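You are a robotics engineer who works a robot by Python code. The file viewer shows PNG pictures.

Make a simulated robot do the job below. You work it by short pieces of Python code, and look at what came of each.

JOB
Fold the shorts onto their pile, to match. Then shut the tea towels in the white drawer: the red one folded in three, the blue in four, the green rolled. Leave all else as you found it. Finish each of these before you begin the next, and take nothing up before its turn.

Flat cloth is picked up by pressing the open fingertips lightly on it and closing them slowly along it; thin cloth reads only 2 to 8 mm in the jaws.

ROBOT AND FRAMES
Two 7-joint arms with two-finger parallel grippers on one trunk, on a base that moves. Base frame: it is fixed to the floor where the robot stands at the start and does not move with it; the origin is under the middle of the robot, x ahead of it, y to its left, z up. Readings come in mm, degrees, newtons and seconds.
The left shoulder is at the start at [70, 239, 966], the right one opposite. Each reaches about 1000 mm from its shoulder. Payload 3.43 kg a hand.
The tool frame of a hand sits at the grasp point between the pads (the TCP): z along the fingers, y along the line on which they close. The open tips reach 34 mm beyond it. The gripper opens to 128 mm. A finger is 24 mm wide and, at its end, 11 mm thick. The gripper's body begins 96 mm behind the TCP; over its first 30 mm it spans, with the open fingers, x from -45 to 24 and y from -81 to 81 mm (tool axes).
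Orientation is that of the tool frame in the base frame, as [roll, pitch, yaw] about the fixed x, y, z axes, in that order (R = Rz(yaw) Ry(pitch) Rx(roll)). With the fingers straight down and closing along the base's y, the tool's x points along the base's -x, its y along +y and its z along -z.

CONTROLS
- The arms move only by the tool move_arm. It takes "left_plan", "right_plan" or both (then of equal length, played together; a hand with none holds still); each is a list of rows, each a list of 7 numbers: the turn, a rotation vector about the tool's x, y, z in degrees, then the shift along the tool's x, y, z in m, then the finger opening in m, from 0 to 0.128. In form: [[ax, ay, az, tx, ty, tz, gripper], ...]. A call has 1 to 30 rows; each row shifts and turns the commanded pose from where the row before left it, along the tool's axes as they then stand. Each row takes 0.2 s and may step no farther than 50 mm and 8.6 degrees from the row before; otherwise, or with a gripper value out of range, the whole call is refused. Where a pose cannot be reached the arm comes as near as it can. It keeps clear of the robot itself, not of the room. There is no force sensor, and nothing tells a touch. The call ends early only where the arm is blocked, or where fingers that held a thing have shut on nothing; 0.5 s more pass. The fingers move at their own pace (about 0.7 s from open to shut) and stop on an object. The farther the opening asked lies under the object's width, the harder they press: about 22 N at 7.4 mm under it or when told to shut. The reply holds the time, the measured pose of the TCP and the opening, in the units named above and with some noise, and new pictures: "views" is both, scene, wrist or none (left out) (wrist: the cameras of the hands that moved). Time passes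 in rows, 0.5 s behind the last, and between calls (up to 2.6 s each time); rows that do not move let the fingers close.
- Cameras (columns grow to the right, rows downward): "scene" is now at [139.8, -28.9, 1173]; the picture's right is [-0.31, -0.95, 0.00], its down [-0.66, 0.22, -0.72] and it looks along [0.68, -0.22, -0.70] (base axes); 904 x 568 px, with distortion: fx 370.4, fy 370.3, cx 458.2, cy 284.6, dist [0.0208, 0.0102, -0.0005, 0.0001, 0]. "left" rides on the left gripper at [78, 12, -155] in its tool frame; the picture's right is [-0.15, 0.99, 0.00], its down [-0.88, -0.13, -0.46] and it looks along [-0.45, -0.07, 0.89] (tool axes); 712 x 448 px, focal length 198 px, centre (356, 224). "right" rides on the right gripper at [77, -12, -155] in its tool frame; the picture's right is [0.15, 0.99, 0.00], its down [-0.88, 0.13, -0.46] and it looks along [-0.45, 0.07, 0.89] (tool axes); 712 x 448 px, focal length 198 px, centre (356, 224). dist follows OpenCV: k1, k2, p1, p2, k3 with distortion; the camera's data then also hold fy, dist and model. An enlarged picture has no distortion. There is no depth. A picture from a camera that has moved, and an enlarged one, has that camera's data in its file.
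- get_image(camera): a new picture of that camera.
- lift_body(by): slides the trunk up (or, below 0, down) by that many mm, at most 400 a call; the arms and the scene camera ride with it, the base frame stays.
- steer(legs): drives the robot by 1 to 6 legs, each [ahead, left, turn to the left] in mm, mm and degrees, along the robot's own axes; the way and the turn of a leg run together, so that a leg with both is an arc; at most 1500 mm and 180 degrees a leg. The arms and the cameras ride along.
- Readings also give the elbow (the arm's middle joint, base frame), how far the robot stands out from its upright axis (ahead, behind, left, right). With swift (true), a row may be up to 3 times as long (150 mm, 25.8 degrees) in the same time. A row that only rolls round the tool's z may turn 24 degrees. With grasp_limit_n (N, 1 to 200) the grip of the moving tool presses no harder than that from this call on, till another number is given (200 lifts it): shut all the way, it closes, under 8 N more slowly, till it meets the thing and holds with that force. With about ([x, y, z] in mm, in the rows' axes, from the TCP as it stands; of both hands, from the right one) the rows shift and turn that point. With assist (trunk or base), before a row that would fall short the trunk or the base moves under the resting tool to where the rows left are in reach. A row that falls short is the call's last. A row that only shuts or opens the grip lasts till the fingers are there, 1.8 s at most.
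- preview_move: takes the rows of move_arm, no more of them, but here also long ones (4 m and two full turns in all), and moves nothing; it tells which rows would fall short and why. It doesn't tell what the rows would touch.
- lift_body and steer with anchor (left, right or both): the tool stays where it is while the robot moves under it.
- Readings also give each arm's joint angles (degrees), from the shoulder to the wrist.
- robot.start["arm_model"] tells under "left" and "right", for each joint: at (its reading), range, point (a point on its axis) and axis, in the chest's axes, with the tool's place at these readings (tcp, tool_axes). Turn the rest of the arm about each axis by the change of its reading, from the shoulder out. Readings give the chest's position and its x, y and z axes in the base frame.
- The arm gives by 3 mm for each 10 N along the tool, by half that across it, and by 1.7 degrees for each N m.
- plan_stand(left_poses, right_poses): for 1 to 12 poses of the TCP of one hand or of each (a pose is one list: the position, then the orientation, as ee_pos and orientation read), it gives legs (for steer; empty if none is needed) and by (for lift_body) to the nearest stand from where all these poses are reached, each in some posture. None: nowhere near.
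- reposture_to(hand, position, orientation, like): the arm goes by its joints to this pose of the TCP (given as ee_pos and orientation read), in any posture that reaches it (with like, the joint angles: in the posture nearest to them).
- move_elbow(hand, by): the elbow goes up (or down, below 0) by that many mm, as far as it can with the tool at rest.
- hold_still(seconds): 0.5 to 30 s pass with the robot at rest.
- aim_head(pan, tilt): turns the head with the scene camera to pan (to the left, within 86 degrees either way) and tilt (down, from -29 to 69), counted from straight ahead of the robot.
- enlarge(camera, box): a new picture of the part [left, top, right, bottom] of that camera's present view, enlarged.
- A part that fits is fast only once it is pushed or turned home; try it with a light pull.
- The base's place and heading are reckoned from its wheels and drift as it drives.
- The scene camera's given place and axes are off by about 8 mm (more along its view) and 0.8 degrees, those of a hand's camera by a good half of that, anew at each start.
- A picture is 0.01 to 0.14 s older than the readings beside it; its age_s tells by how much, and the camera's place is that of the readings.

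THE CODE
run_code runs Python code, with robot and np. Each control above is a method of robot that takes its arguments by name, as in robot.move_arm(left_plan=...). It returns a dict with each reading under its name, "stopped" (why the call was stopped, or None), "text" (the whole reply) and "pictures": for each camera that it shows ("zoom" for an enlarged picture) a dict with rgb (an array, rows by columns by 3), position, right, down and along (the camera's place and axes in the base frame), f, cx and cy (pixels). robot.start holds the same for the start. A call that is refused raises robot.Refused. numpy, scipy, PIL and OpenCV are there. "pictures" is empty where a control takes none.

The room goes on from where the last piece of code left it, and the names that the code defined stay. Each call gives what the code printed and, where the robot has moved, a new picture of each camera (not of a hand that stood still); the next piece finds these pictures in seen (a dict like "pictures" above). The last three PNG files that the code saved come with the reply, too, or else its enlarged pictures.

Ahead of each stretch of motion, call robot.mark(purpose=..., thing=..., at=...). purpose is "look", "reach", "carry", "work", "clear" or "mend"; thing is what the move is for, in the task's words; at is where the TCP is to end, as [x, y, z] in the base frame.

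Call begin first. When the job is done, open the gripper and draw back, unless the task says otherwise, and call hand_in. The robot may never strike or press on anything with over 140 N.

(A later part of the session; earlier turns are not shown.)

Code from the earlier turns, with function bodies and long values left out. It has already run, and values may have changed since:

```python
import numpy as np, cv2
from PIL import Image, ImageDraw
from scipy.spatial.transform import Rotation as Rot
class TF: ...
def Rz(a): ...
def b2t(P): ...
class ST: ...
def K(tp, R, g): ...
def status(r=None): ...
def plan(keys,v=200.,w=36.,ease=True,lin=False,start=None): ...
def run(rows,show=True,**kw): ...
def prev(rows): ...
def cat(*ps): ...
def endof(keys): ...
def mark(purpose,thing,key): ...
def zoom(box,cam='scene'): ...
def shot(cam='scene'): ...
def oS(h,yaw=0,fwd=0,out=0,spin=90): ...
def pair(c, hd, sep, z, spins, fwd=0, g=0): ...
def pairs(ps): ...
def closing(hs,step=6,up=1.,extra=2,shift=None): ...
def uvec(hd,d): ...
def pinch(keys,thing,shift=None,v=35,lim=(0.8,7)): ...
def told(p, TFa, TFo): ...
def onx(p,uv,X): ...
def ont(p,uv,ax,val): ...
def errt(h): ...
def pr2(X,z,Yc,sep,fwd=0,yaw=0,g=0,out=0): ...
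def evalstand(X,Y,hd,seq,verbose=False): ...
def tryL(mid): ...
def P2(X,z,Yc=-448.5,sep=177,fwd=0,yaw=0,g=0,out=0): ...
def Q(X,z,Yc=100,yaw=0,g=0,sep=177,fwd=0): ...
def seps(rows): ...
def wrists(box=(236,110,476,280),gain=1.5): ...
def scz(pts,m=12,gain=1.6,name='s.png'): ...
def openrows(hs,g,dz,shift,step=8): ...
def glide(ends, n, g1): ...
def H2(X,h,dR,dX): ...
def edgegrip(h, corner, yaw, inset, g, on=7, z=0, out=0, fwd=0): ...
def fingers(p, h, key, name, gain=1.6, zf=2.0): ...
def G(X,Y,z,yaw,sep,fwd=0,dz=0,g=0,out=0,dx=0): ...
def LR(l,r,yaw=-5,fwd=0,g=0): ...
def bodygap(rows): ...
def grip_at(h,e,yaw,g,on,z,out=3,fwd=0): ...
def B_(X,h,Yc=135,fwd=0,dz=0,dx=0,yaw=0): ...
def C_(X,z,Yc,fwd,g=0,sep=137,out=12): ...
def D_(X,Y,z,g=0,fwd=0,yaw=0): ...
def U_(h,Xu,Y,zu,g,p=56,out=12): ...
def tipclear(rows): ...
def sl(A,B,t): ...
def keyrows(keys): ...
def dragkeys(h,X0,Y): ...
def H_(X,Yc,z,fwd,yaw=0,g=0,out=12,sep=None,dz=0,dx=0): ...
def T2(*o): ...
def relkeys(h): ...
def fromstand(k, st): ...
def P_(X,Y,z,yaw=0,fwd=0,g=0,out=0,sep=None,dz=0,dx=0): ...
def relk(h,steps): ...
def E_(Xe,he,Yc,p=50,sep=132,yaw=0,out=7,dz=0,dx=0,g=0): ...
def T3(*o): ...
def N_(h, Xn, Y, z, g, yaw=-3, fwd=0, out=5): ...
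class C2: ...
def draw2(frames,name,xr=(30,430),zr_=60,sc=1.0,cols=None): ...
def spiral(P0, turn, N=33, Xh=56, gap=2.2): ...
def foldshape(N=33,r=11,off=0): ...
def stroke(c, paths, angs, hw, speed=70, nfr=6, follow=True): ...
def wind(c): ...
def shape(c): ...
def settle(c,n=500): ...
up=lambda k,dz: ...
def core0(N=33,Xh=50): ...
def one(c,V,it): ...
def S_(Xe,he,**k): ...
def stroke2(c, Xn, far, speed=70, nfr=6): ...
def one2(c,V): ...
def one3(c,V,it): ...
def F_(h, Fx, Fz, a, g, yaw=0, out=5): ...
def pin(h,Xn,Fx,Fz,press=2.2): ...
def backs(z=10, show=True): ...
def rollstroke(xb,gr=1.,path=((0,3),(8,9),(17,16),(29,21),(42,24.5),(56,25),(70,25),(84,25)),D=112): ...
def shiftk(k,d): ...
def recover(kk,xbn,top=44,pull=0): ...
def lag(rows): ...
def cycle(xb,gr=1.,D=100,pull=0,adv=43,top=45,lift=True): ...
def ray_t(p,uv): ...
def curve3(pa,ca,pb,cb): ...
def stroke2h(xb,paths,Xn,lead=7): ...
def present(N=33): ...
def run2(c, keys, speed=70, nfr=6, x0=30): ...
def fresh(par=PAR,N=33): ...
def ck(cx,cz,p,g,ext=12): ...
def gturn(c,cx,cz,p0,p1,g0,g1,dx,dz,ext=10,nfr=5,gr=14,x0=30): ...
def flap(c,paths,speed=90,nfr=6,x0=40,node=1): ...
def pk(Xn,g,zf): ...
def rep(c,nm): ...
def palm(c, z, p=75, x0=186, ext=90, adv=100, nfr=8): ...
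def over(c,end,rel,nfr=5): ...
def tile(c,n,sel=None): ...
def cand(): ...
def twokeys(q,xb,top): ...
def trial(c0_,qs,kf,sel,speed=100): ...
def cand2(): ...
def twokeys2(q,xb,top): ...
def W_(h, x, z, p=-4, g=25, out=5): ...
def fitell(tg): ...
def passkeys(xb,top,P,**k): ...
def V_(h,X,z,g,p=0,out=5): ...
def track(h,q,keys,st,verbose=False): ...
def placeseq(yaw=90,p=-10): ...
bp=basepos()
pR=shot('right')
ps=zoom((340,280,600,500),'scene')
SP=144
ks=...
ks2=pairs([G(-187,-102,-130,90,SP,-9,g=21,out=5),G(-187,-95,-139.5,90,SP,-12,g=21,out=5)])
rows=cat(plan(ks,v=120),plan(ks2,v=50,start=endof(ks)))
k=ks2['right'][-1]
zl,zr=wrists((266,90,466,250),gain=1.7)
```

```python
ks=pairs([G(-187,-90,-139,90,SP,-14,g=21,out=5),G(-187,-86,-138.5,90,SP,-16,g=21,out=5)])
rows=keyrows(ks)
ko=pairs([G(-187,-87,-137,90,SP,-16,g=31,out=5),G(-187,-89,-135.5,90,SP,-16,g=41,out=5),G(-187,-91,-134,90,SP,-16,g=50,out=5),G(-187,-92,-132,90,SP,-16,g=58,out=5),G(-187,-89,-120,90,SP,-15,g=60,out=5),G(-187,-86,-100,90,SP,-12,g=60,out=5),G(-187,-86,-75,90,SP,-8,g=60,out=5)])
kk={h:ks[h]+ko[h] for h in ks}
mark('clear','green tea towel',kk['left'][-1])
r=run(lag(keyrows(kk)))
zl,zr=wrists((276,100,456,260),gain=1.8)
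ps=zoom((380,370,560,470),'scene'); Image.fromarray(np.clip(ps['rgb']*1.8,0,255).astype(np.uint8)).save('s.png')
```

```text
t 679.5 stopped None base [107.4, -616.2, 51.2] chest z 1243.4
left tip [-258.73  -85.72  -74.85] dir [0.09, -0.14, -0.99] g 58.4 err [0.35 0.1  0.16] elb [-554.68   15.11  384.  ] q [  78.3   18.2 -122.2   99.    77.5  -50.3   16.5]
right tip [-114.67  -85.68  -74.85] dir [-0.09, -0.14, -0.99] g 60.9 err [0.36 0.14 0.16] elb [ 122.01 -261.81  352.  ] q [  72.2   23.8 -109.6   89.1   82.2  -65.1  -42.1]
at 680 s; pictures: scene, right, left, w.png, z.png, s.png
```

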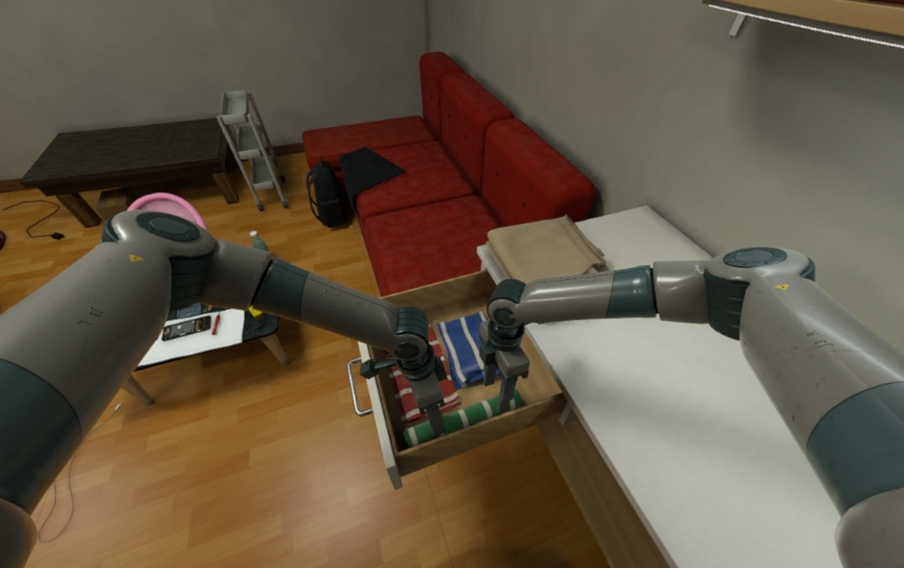

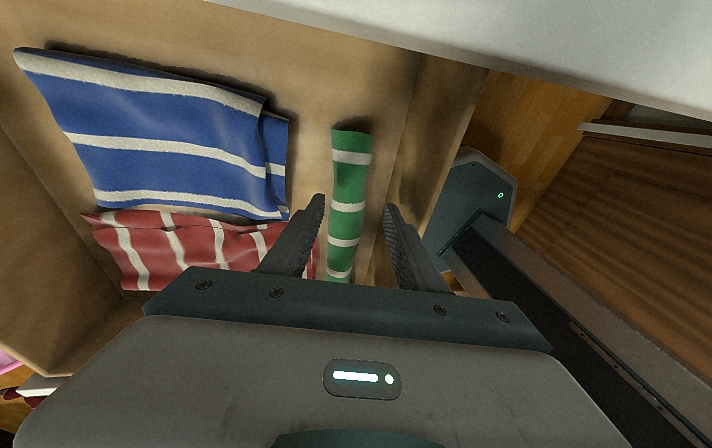

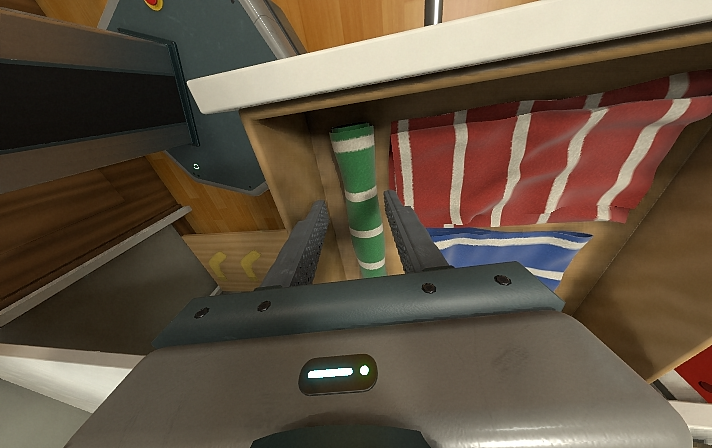

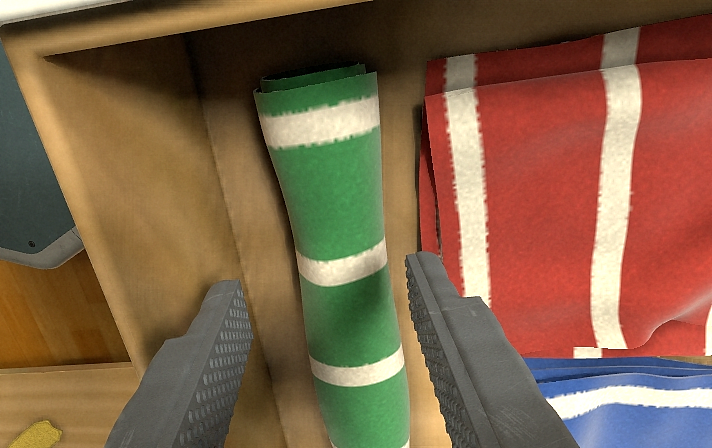

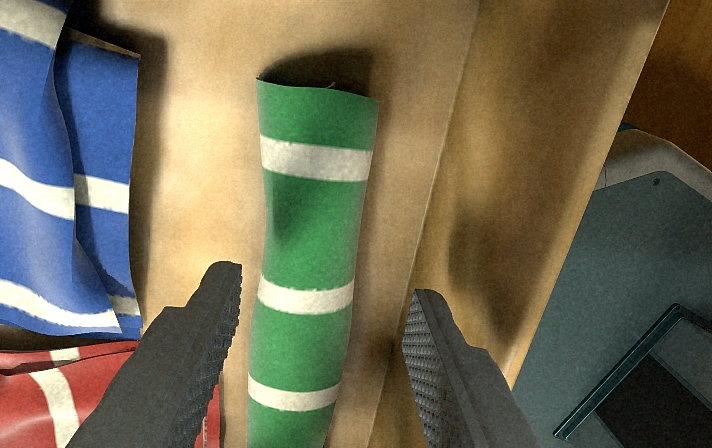

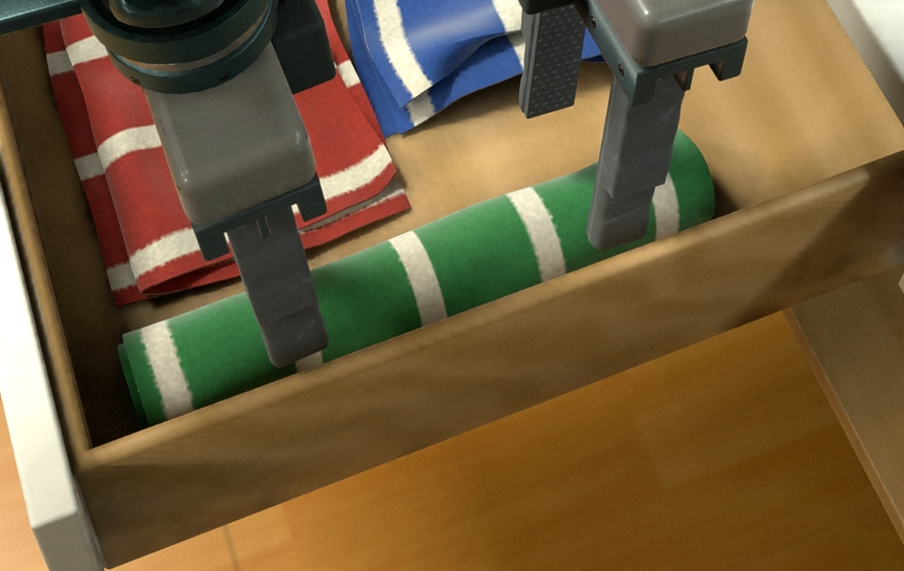

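```python
a=zoom((0,30,320,240),'right'); Image.fromarray(np.clip(a['rgb']*1.9,0,255).astype(np.uint8)).save('z.png')
b=zoom((380,60,712,310),'left'); Image.fromarray(np.clip(b['rgb']*1.7,0,255).astype(np.uint8)).save('w.png')
ps=zoom((425,335,495,400),'scene'); Image.fromarray(np.clip(ps['rgb']*1.9,0,255).astype(np.uint8)).save('s.png')
```

```text
at 680 s; pictures: z.png, w.png, s.png
```

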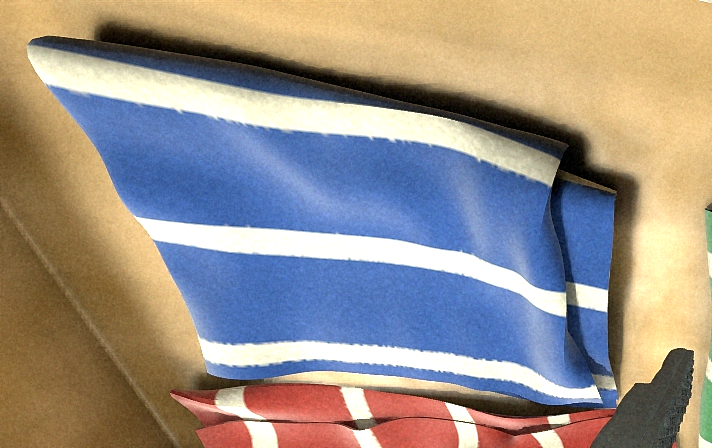

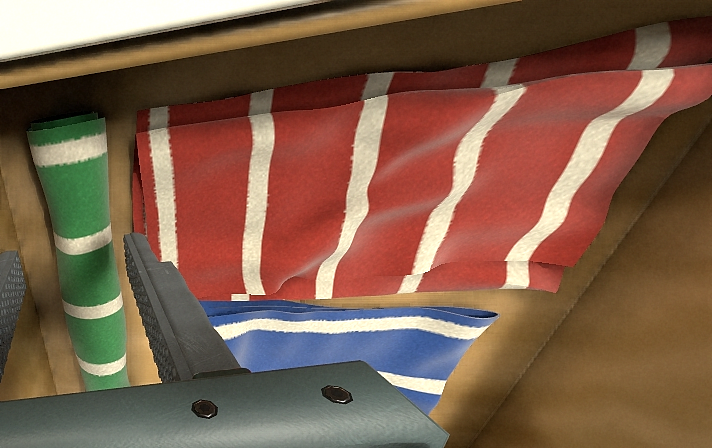

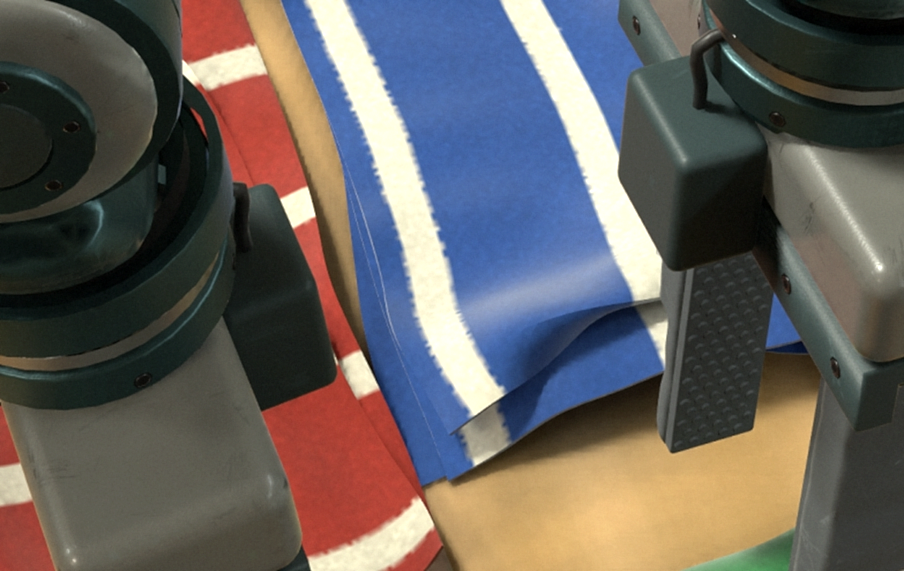

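```python
ps=zoom((330,280,450,500),'scene'); Image.fromarray(np.clip(ps['rgb']*1.5,0,255).astype(np.uint8)).save('s.png')
pL=shot('left'); print('panel outer top edge',[ont(pL,uv,2,-30).round() for uv in [(187,81),(330,47),(500,13)]],'inner',[ont(pL,uv,2,-30).round() for uv in [(204,113),(400,74),(700,20)]])
qL=[78.3,18.2,-122.2,99.,77.5,-50.3,16.5]; qR=[72.2,23.8,-109.6,89.1,82.2,-65.1,-42.1]; st=(*bp[0],bp[1])
for yaw,out,fw in((90,40,0),(80,40,10),(70,38,15),(90,32,0)):
    Rp=oS('left',yaw,fw,out); print(yaw,out,fw,(Rz(-TF.ang)@K([0,0,0],Rp,0)[1])[:,2].round(2))
    ks=[K([-265,-80,5],oS('left',90,-2,8),60),K([-425,20,0],oS('left',yaw,fw*.7,out*.75),60),K([-405,45,-62],Rp,60),K([-200,45,-62],Rp,60),K([10,45,-62],Rp,60)]
    u=track('left',qL,ks,st,True); print(u[:2])
u=track('right',qR,[K([-115,-90,20],oS('right',88,0,5),60),K([-70,-230,75],oS('right',70,5,5),60)],st,True)
```

```text
panel outer top edge [array([-374., -166.,  -30.]), array([-374.,  -76.,  -30.]), array([-372.,    4.,  -30.])] inner [array([-357., -165.,  -30.]), array([-357.,  -41.,  -30.]), array([-356.,   82.,  -30.])]
90 40 0 [ 0.64 -0.   -0.77]
left [  86.   21. -121.  110.   72.  -54.   26.] elb [-582.   22.  440.] wr [-303.  -71.  272.] 0.3
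left [  87.   53. -130.  110.   77.  -22.  -10.] elb [-814.  -32.  451.] wr [-560.   20.  234.] 0.0
left [  69.   52. -117.   96.  109.  -14.  -51.] elb [-812.  -46.  372.] wr [-578.   45.  145.] 0.2
left [  83.   19. -140.   85.  107.    3.  -20.] elb [-577.   18.  414.] wr [-374.   45.  145.] 0.1
left [  70.   -1. -117.   52.  112.  -19.  -31.] elb [-434.  -44.  328.] wr [-164.   45.  145.] 0.3
(np.float64(0.27988354966269763), np.float64(6.584698170403044))
80 40 10 [ 0.66  0.02 -0.75]
left [  86.   21. -121.  110.   72.  -54.   26.] elb [-582.   22.  440.] wr [-303.  -71.  272.] 0.3
left [  90.   52. -135.  111.   71.  -18.  -15.] elb [-807.  -27.  462.] wr [-563.   15.  232.] 0.1
left [  84.   43. -145.   96.   59.    8.   -4.] elb [-754.   -6.  429.] wr [-582.   40.  142.] 0.1
left [  76.   25. -127.   86.   65.   -7.   -2.] elb [-621.    9.  374.] wr [-377.   40.  142.] 0.2
left [  79.   -8. -145.   54.   19.    9.   74.] elb [-388.  -49.  382.] wr [-167.   40.  142.] 0.1
(np.float64(0.2596622044285118), np.float64(2.0))
70 38 15 [ 0.65 -0.02 -0.76]
left [  86.   21. -121.  110.   72.  -54.   26.] elb [-582.   22.  440.] wr [-303.  -71.  272.] 0.3
left [  93.   49. -140.  110.   80.  -15.  -32.] elb [-792.  -18.  477.] wr [-561.   23.  233.] 0.1
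left [  68.   52. -115.   95.  115.  -16.  -82.] elb [-813.  -48.  368.] wr [-580.   50.  144.] 0.1
left [  79.   23. -132.   84.  111.   -3.  -54.] elb [-602.   14.  392.] wr [-375.   50.  144.] 0.1
left [  70.   -1. -116.   51.  117.  -20.  -61.] elb [-434.  -45.  325.] wr [-165.   50.  144.] 0.3
(np.float64(0.2808029211550882), np.float64(7.364439220105368))
90 32 0 [ 0.53 -0.   -0.85]
left [  86.   21. -121.  110.   72.  -54.   26.] elb [-582.   22.  440.] wr [-303.  -71.  272.] 0.3
left [  87.   51. -128.  111.   73.  -30.   -4.] elb [-800.  -24.  453.] wr [-535.   20.  247.] 0.3
left [  79.   47. -128.   98.   88.  -15.  -23.] elb [-778.  -20.  407.] wr [-548.   45.  167.] 0.2
left [  76.   24. -122.   85.   79.  -21.   -1.] elb [-607.   10.  376.] wr [-343.   45.  167.] 0.1
left [  69.   -3. -111.   49.  100.  -31.  -23.] elb [-415.  -54.  326.] wr [-133.   45.  167.] 0.3
(np.float64(0.27711653081954285), np.float64(18.980723700780942))
right [  80.   31. -108.  105.   78.  -66.  -32.] elb [ 156. -287.  410.] wr [-91. -91. 289.] 0.0
right [  82.   50. -109.  136.   62.  -71.    0.] elb [ 236. -404.  434.] wr [ -56. -260.  343.] 0.0
at 680 s; pictures: s.png
```

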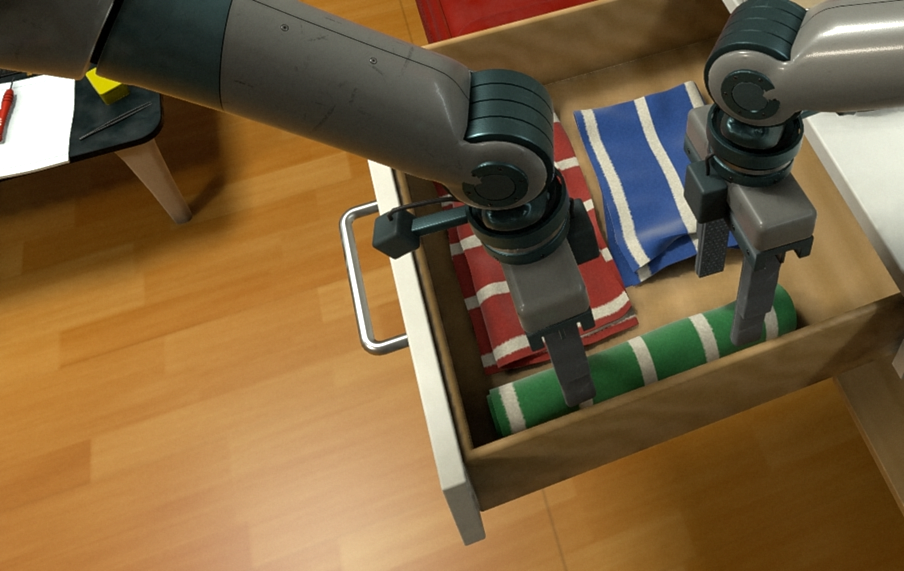

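```python
Rp=oS('left',90,0,32)
KL=[K([-262,-82,0],oS('left',90,-3,7),60),K([-340,-30,18],oS('left',90,0,17),55),K([-412,30,0],oS('left',90,0,27),50),K([-400,50,-58],Rp,45)]
KR=[K([-114,-88,5],oS('right',89,-3,5),60),K([-100,-130,40],oS('right',84,0,5),60),K([-82,-180,55],oS('right',77,3,5),60),K([-72,-210,60],oS('right',73,5,5),60)]
rows=plan({'left':KL,'right':KR},v=150); print(len(rows['left']),bodygap(rows)); pv=prev(rows)
p,R=ST.cmd['left']; o=[]
for rw in rows['left']:
    p=p+R@np.array(rw[3:6])*1000; R=R@Rot.from_rotvec(np.radians(rw[:3])).as_matrix(); o.append(b2t(p+34*R[:,2]).round().tolist())
print(o)
```

```text
13 44.0
13 rows: every row is in reach
[[-259.0, -85.0, -57.0], [-260.0, -84.0, -25.0], [-261.0, -83.0, -4.0], [-268.0, -78.0, 6.0], [-291.0, -63.0, 12.0], [-320.0, -44.0, 17.0], [-345.0, -26.0, 18.0], [-372.0, -8.0, 16.0], [-397.0, 10.0, 10.0], [-411.0, 26.0, 3.0], [-411.0, 38.0, -12.0], [-406.0, 47.0, -41.0], [-400.0, 50.0, -58.0]]
at 680 s; pictures: scene
```

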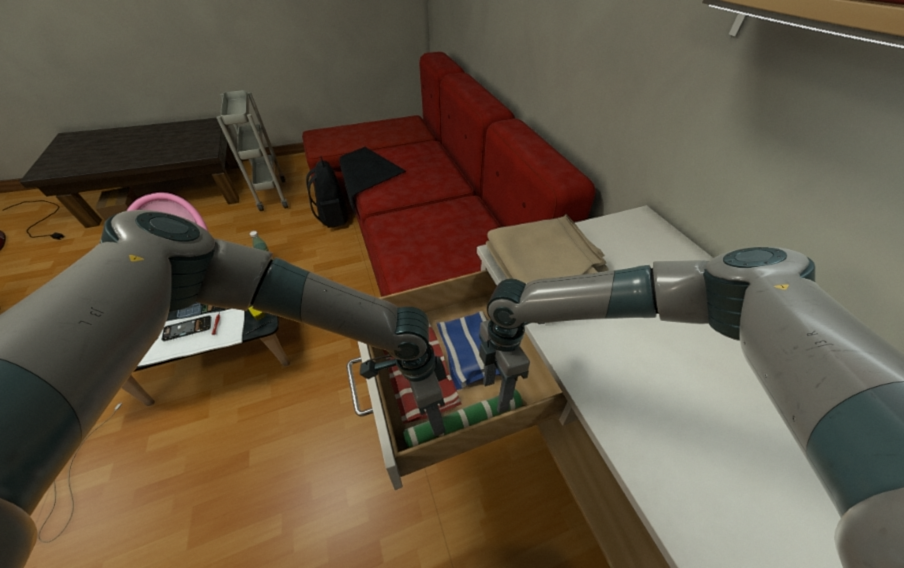

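```python
mark('reach','white drawer',KL[-1])
r=run(rows)
ps=zoom((320,270,600,500),'scene'); Image.fromarray(np.clip(ps['rgb']*1.6,0,255).astype(np.uint8)).save('s.png')
```

```text
t 682.8 stopped None base [107.4, -616.2, 51.2] chest z 1244.2
left tip [-400.17   51.1   -57.63] dir [0.53, -0.0, -0.85] g 45.5 err [0.2  1.14 0.37] elb [-790.01  -28.24  394.  ] q [  74.9   50.3 -120.5   99.4   85.4  -20.2  -24.1]
right tip [ -72.61 -209.19   60.35] dir [-0.06, 0.11, -0.99] g 60.9 err [-0.39  1.03  0.36] elb [ 234.44 -381.48  425.  ] q [  80.7   47.  -109.4  133.4   61.6  -70.8   -2.1]
at 683 s; pictures: scene, right, left, s.png
```

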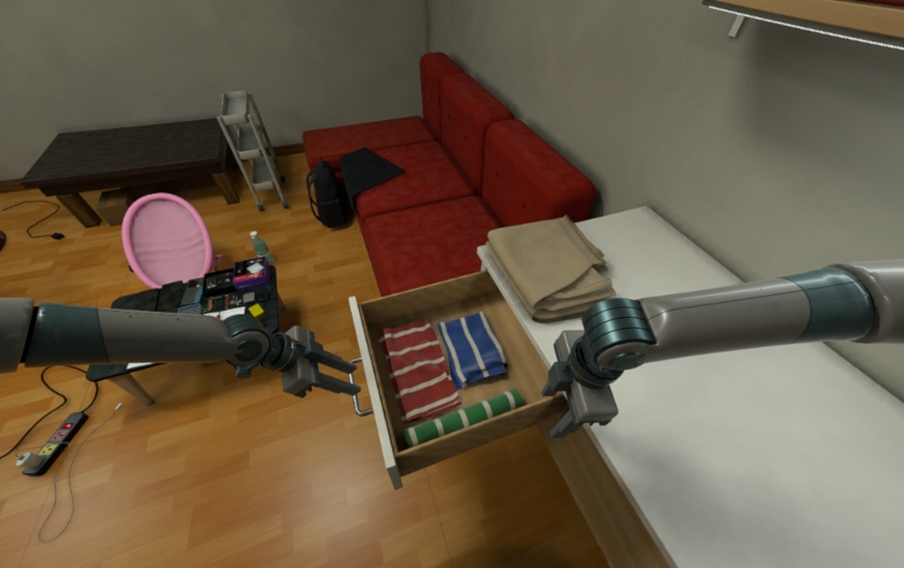

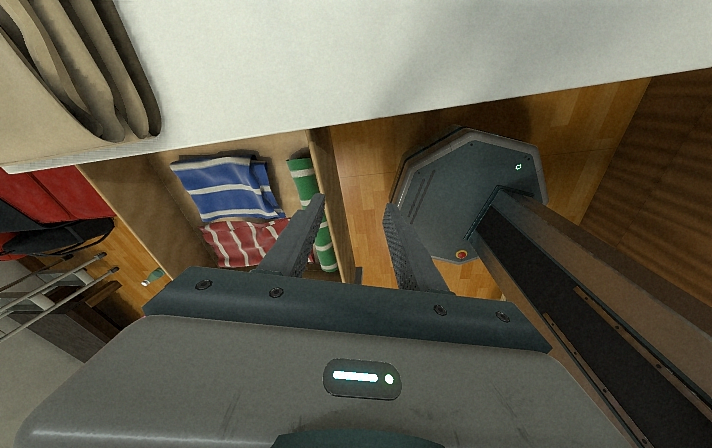

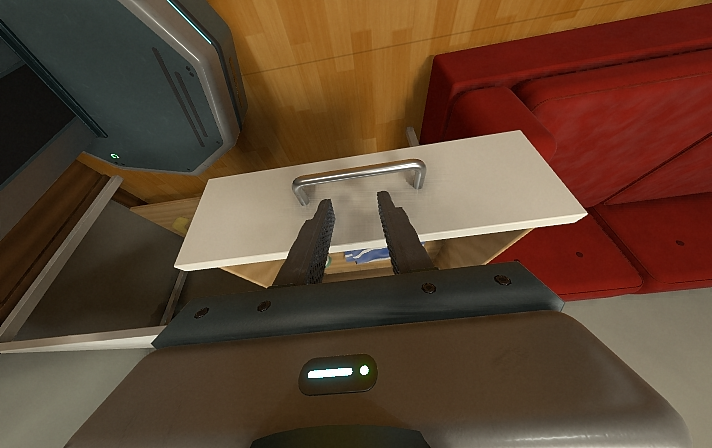

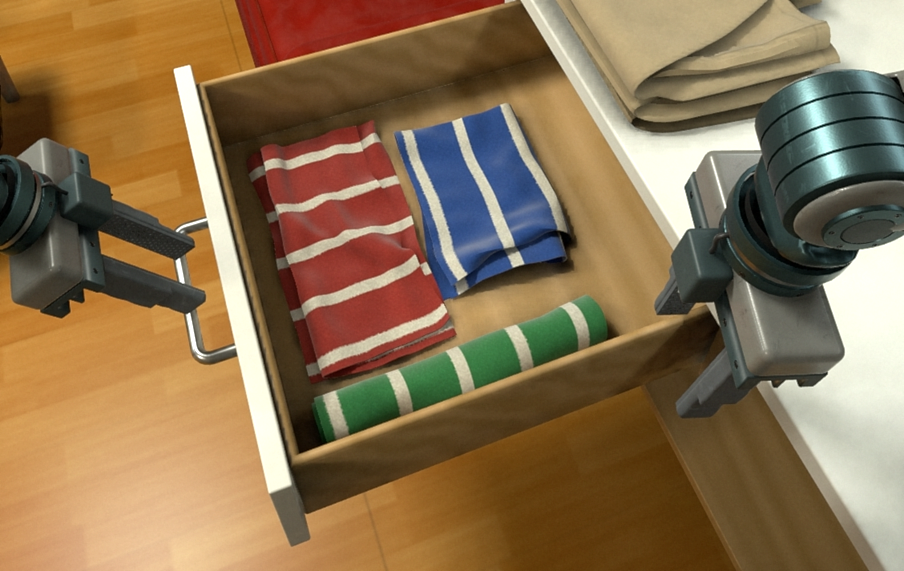

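```python
xs=[-391,-383,-376,-366,-351,-332]+list(np.linspace(-310,-70,11))+[-50,-35,-24,-16,-10]
kq={'left':[K([x,50,-60],Rp,45) for x in xs]}
rows=keyrows(kq); pv=prev(rows)
if 'every row' in pv['text']:
    mark('work','white drawer',kq['left'][-1]); r=run(rows); print(errt('left').round(1))
    ps=zoom((440,240,620,440),'scene'); Image.fromarray(np.clip(ps['rgb']*1.6,0,255).astype(np.uint8)).save('s.png')
```

```text
22 rows: every row is in reach
t 687.6 stopped None base [107.4, -616.2, 51.2] chest z 1244.5
left tip [-15.86  50.28 -61.14] dir [0.52, -0.0, -0.86] g 45.8 err [-4.94  2.11 -0.83] elb [-446.91  -30.25  326.  ] q [  69.3    2.9 -107.5   57.9   89.7  -33.5  -15.4]
right tip [ -72.36 -209.95   60.35] dir [-0.06, 0.11, -0.99] g 60.9 err [-0.39  0.23  0.36] elb [ 234.44 -381.48  425.  ] q [  80.6   47.  -109.4  133.4   61.5  -70.8   -2. ]
[-5.4  0.4 -0.8]
at 688 s; pictures: scene, left, s.png
```

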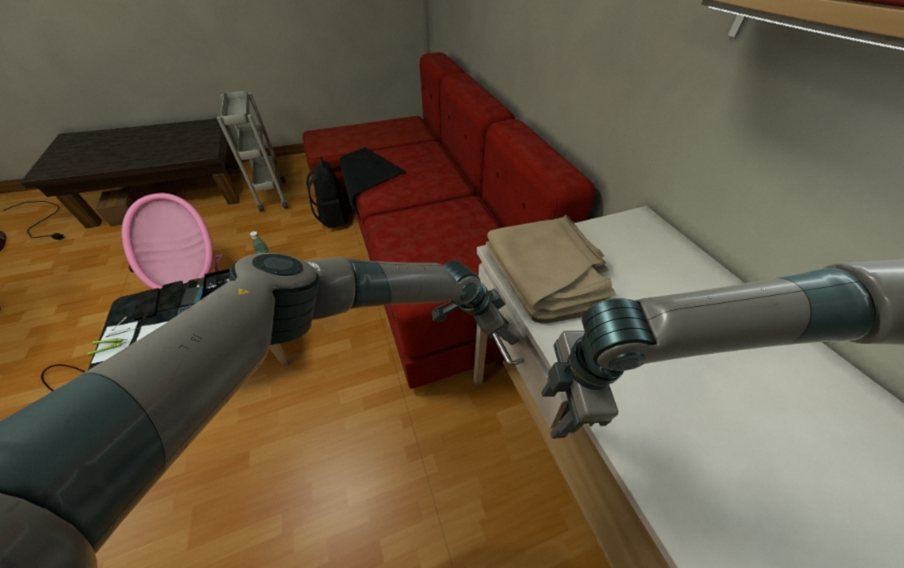

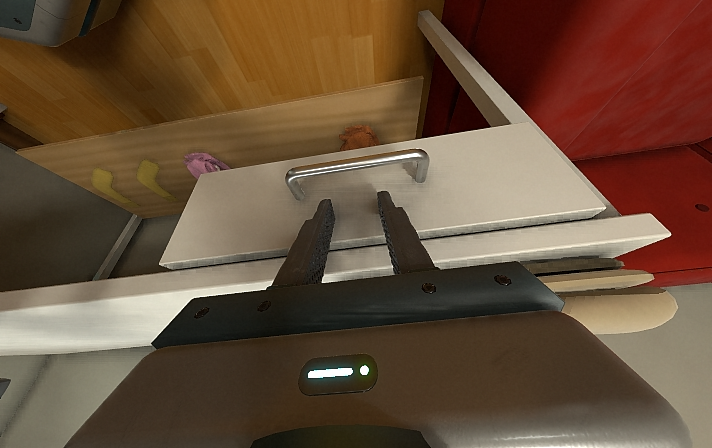

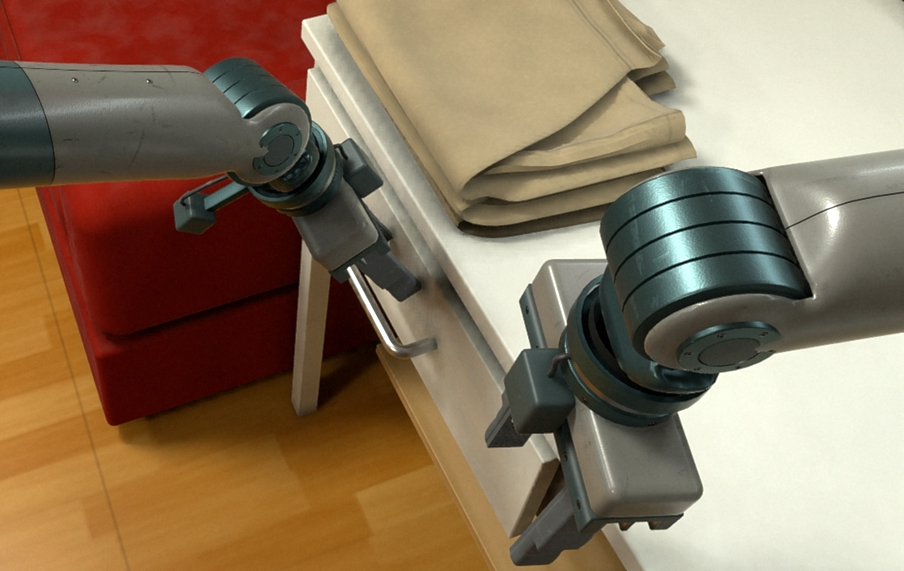

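```python
kq={'left':[K([x,50,-60],Rp,45) for x in(-5,0,4)]}
mark('work','white drawer',kq['left'][-1]); r=run(keyrows(kq)); print(errt('left').round(1))
ps=zoom((470,240,590,420),'scene'); Image.fromarray(np.clip(ps['rgb']*1.6,0,255).astype(np.uint8)).save('s.png')
zz=zoom((480,170,680,290),'left'); Image.fromarray(np.clip(zz['rgb']*1.4,0,255).astype(np.uint8)).save('w.png')
```

```text
t 688.7 stopped None base [107.3, -616.2, 51.2] chest z 1244.5
left tip [ -4.66  50.3  -61.23] dir [0.51, -0.01, -0.86] g 45.8 err [-7.43  3.02 -0.83] elb [-433.95  -37.54  322.  ] q [  68.7    0.9 -106.4   54.6   90.9  -34.7  -17.5]
right tip [ -73.19 -210.02   60.65] dir [-0.06, 0.11, -0.99] g 60.9 err [-1.19  0.43  0.66] elb [ 234.44 -381.48  425.  ] q [  80.6   47.  -109.4  133.4   61.5  -70.8   -2.1]
[-8.   0.5 -0.8]
at 689 s; pictures: scene, left, s.png, w.png
```

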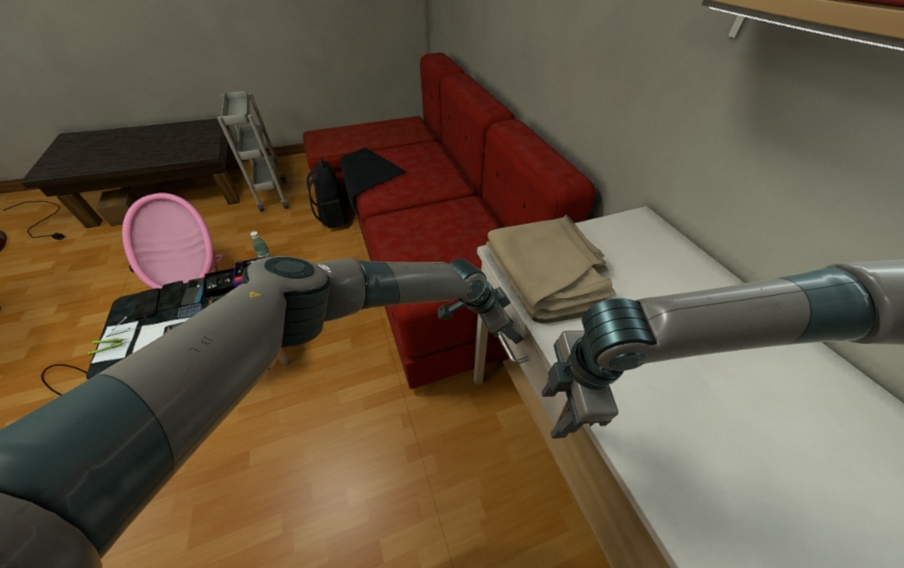

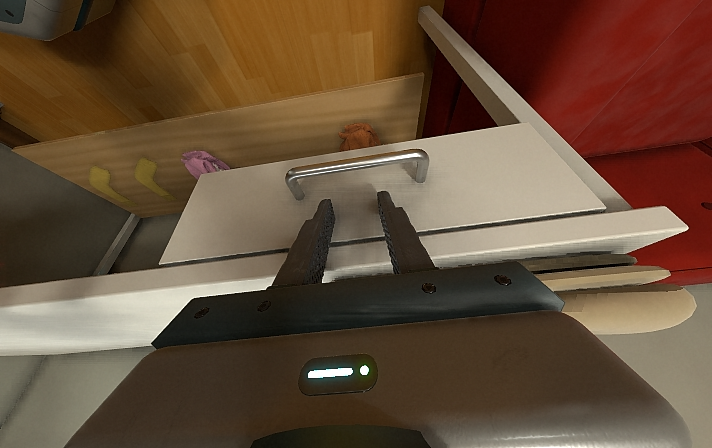

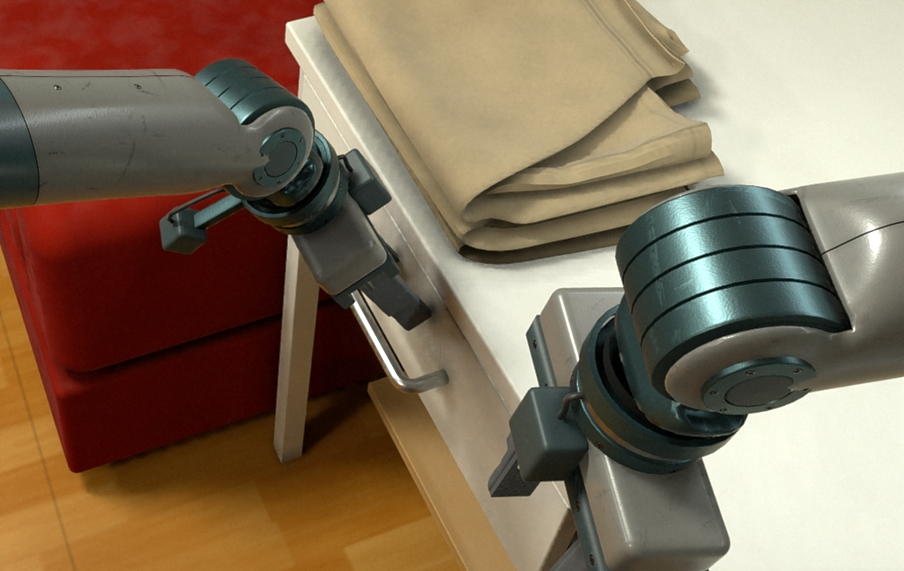

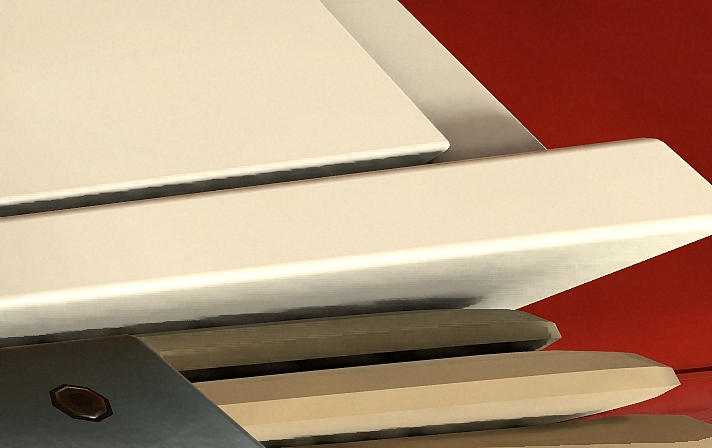

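```python
kq={'left':[K([7.5,50,-60],Rp,45)]}
mark('work','white drawer',kq['left'][-1]); r=run(keyrows(kq),show=False); print(errt('left').round(1))
zz2=zoom((480,170,680,290),'left'); Image.fromarray(np.clip(zz2['rgb']*1.4,0,255).astype(np.uint8)).save('w.png')
status()
```

```text
[-11.4   0.5  -0.7]
t 689.2 stopped None base [107.3, -616.2, 51.2] chest z 1244.6
left tip [ -4.64  50.24 -61.19] dir [0.51, -0.01, -0.86] g 45.8 err [-10.65   4.02  -0.73] elb [-432.37  -39.12  322.  ] q [  68.6    0.6 -106.3   54.2   91.   -35.   -17.7]
right tip [ -73.69 -210.08   60.85] dir [-0.06, 0.11, -0.99] g 60.9 err [-1.69  0.53  0.86] elb [ 234.44 -381.48  425.  ] q [  80.6   47.  -109.5  133.3   61.6  -70.8   -2.1]
at 689 s; pictures: scene, w.png
```

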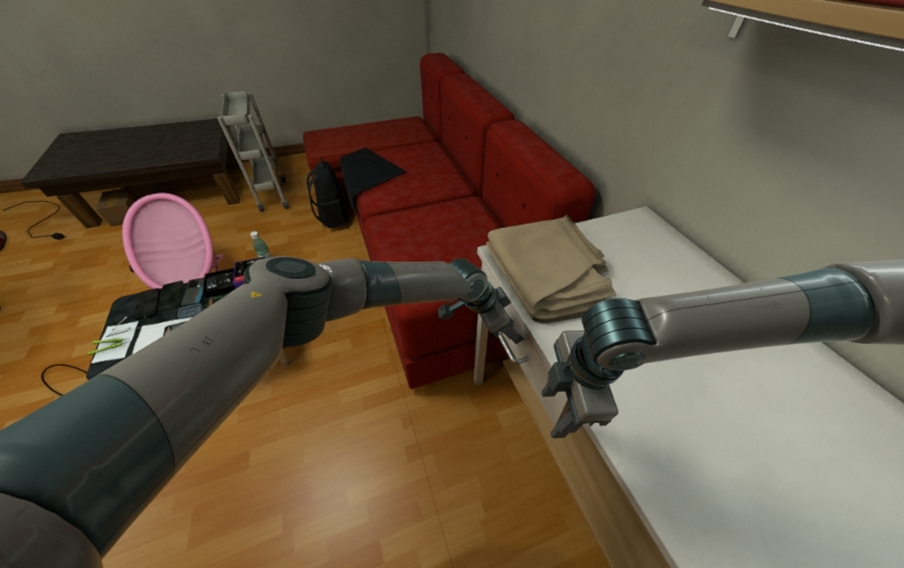

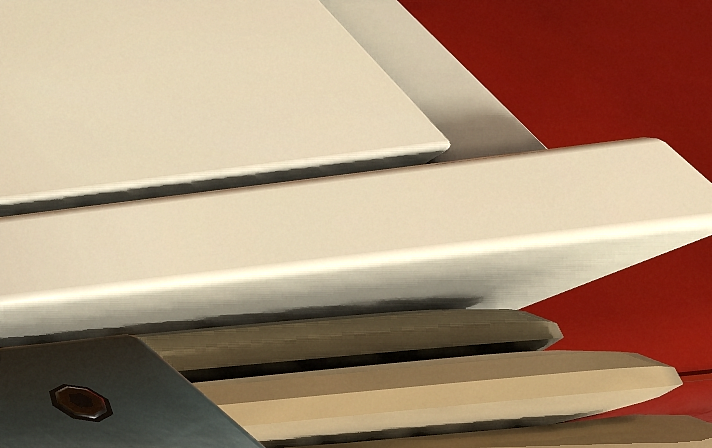

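```python
KL=[K([-25,50,-54],Rp,45),K([-90,40,-10],oS('left',88,0,26),70),K([-230,0,70],oS('left',80,3,14),90)]
rows=plan({'left':KL},v=150); pv=prev(rows)
print(bodygap({'left':rows['left'],'right':[[0.]*6+[0.06]]*len(rows['left'])}))
if 'every row' in pv['text']:
    mark('clear','white drawer',KL[-1]); r=run(rows)
    ps=zoom((460,200,650,420),'scene'); Image.fromarray(np.clip(ps['rgb']*1.5,0,255).astype(np.uint8)).save('s.png')
```

```text
11 rows: every row is in reach
117.0
t 692.0 stopped None base [107.5, -616.2, 51.2] chest z 1244.7
left tip [-229.82   -0.06   70.66] dir [0.25, 0.01, -0.97] g 89.6 err [ 0.17 -0.06  0.66] elb [-595.46   30.02  494.  ] q [  93.3   24.3 -119.4  106.3   79.6  -48.5    5.7]
right tip [ -71.96 -209.84   59.95] dir [-0.06, 0.11, -0.99] g 60.9 err [ 0.11  0.23 -0.04] elb [ 234.44 -381.48  425.  ] q [  80.6   47.  -109.5  133.4   61.5  -70.8   -2. ]
at 692 s; pictures: scene, left, s.png
```

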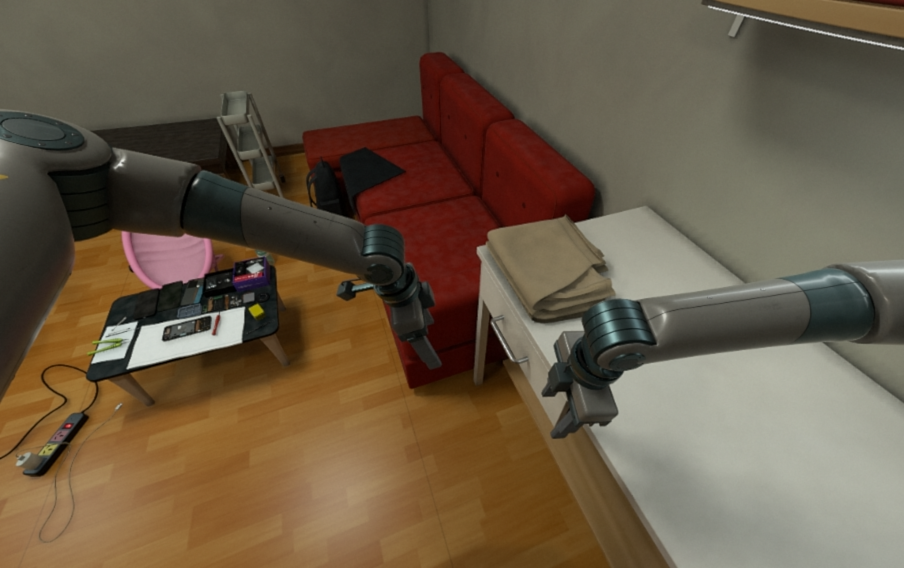

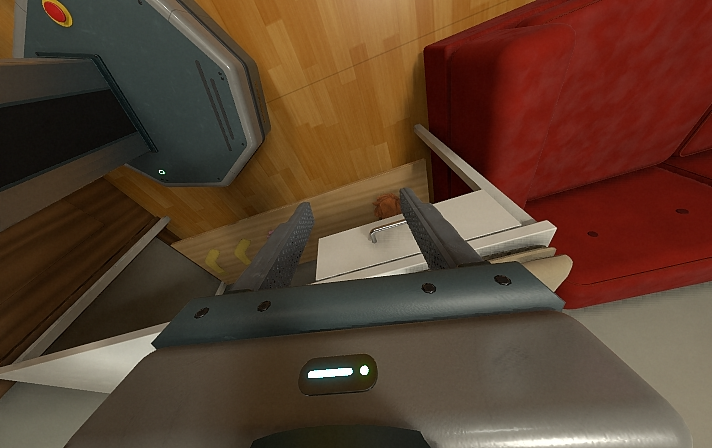

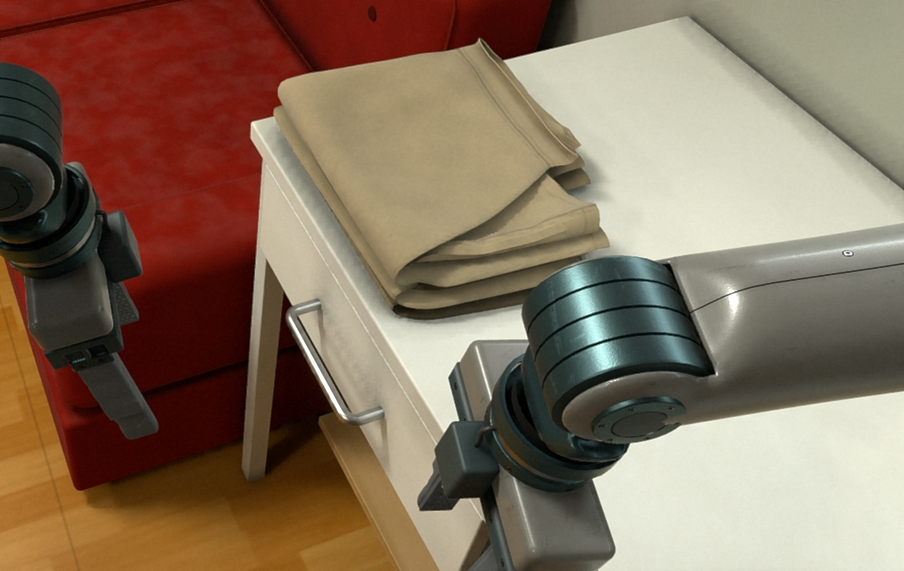

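Request:
hand_in()

```text
Handed in.
```

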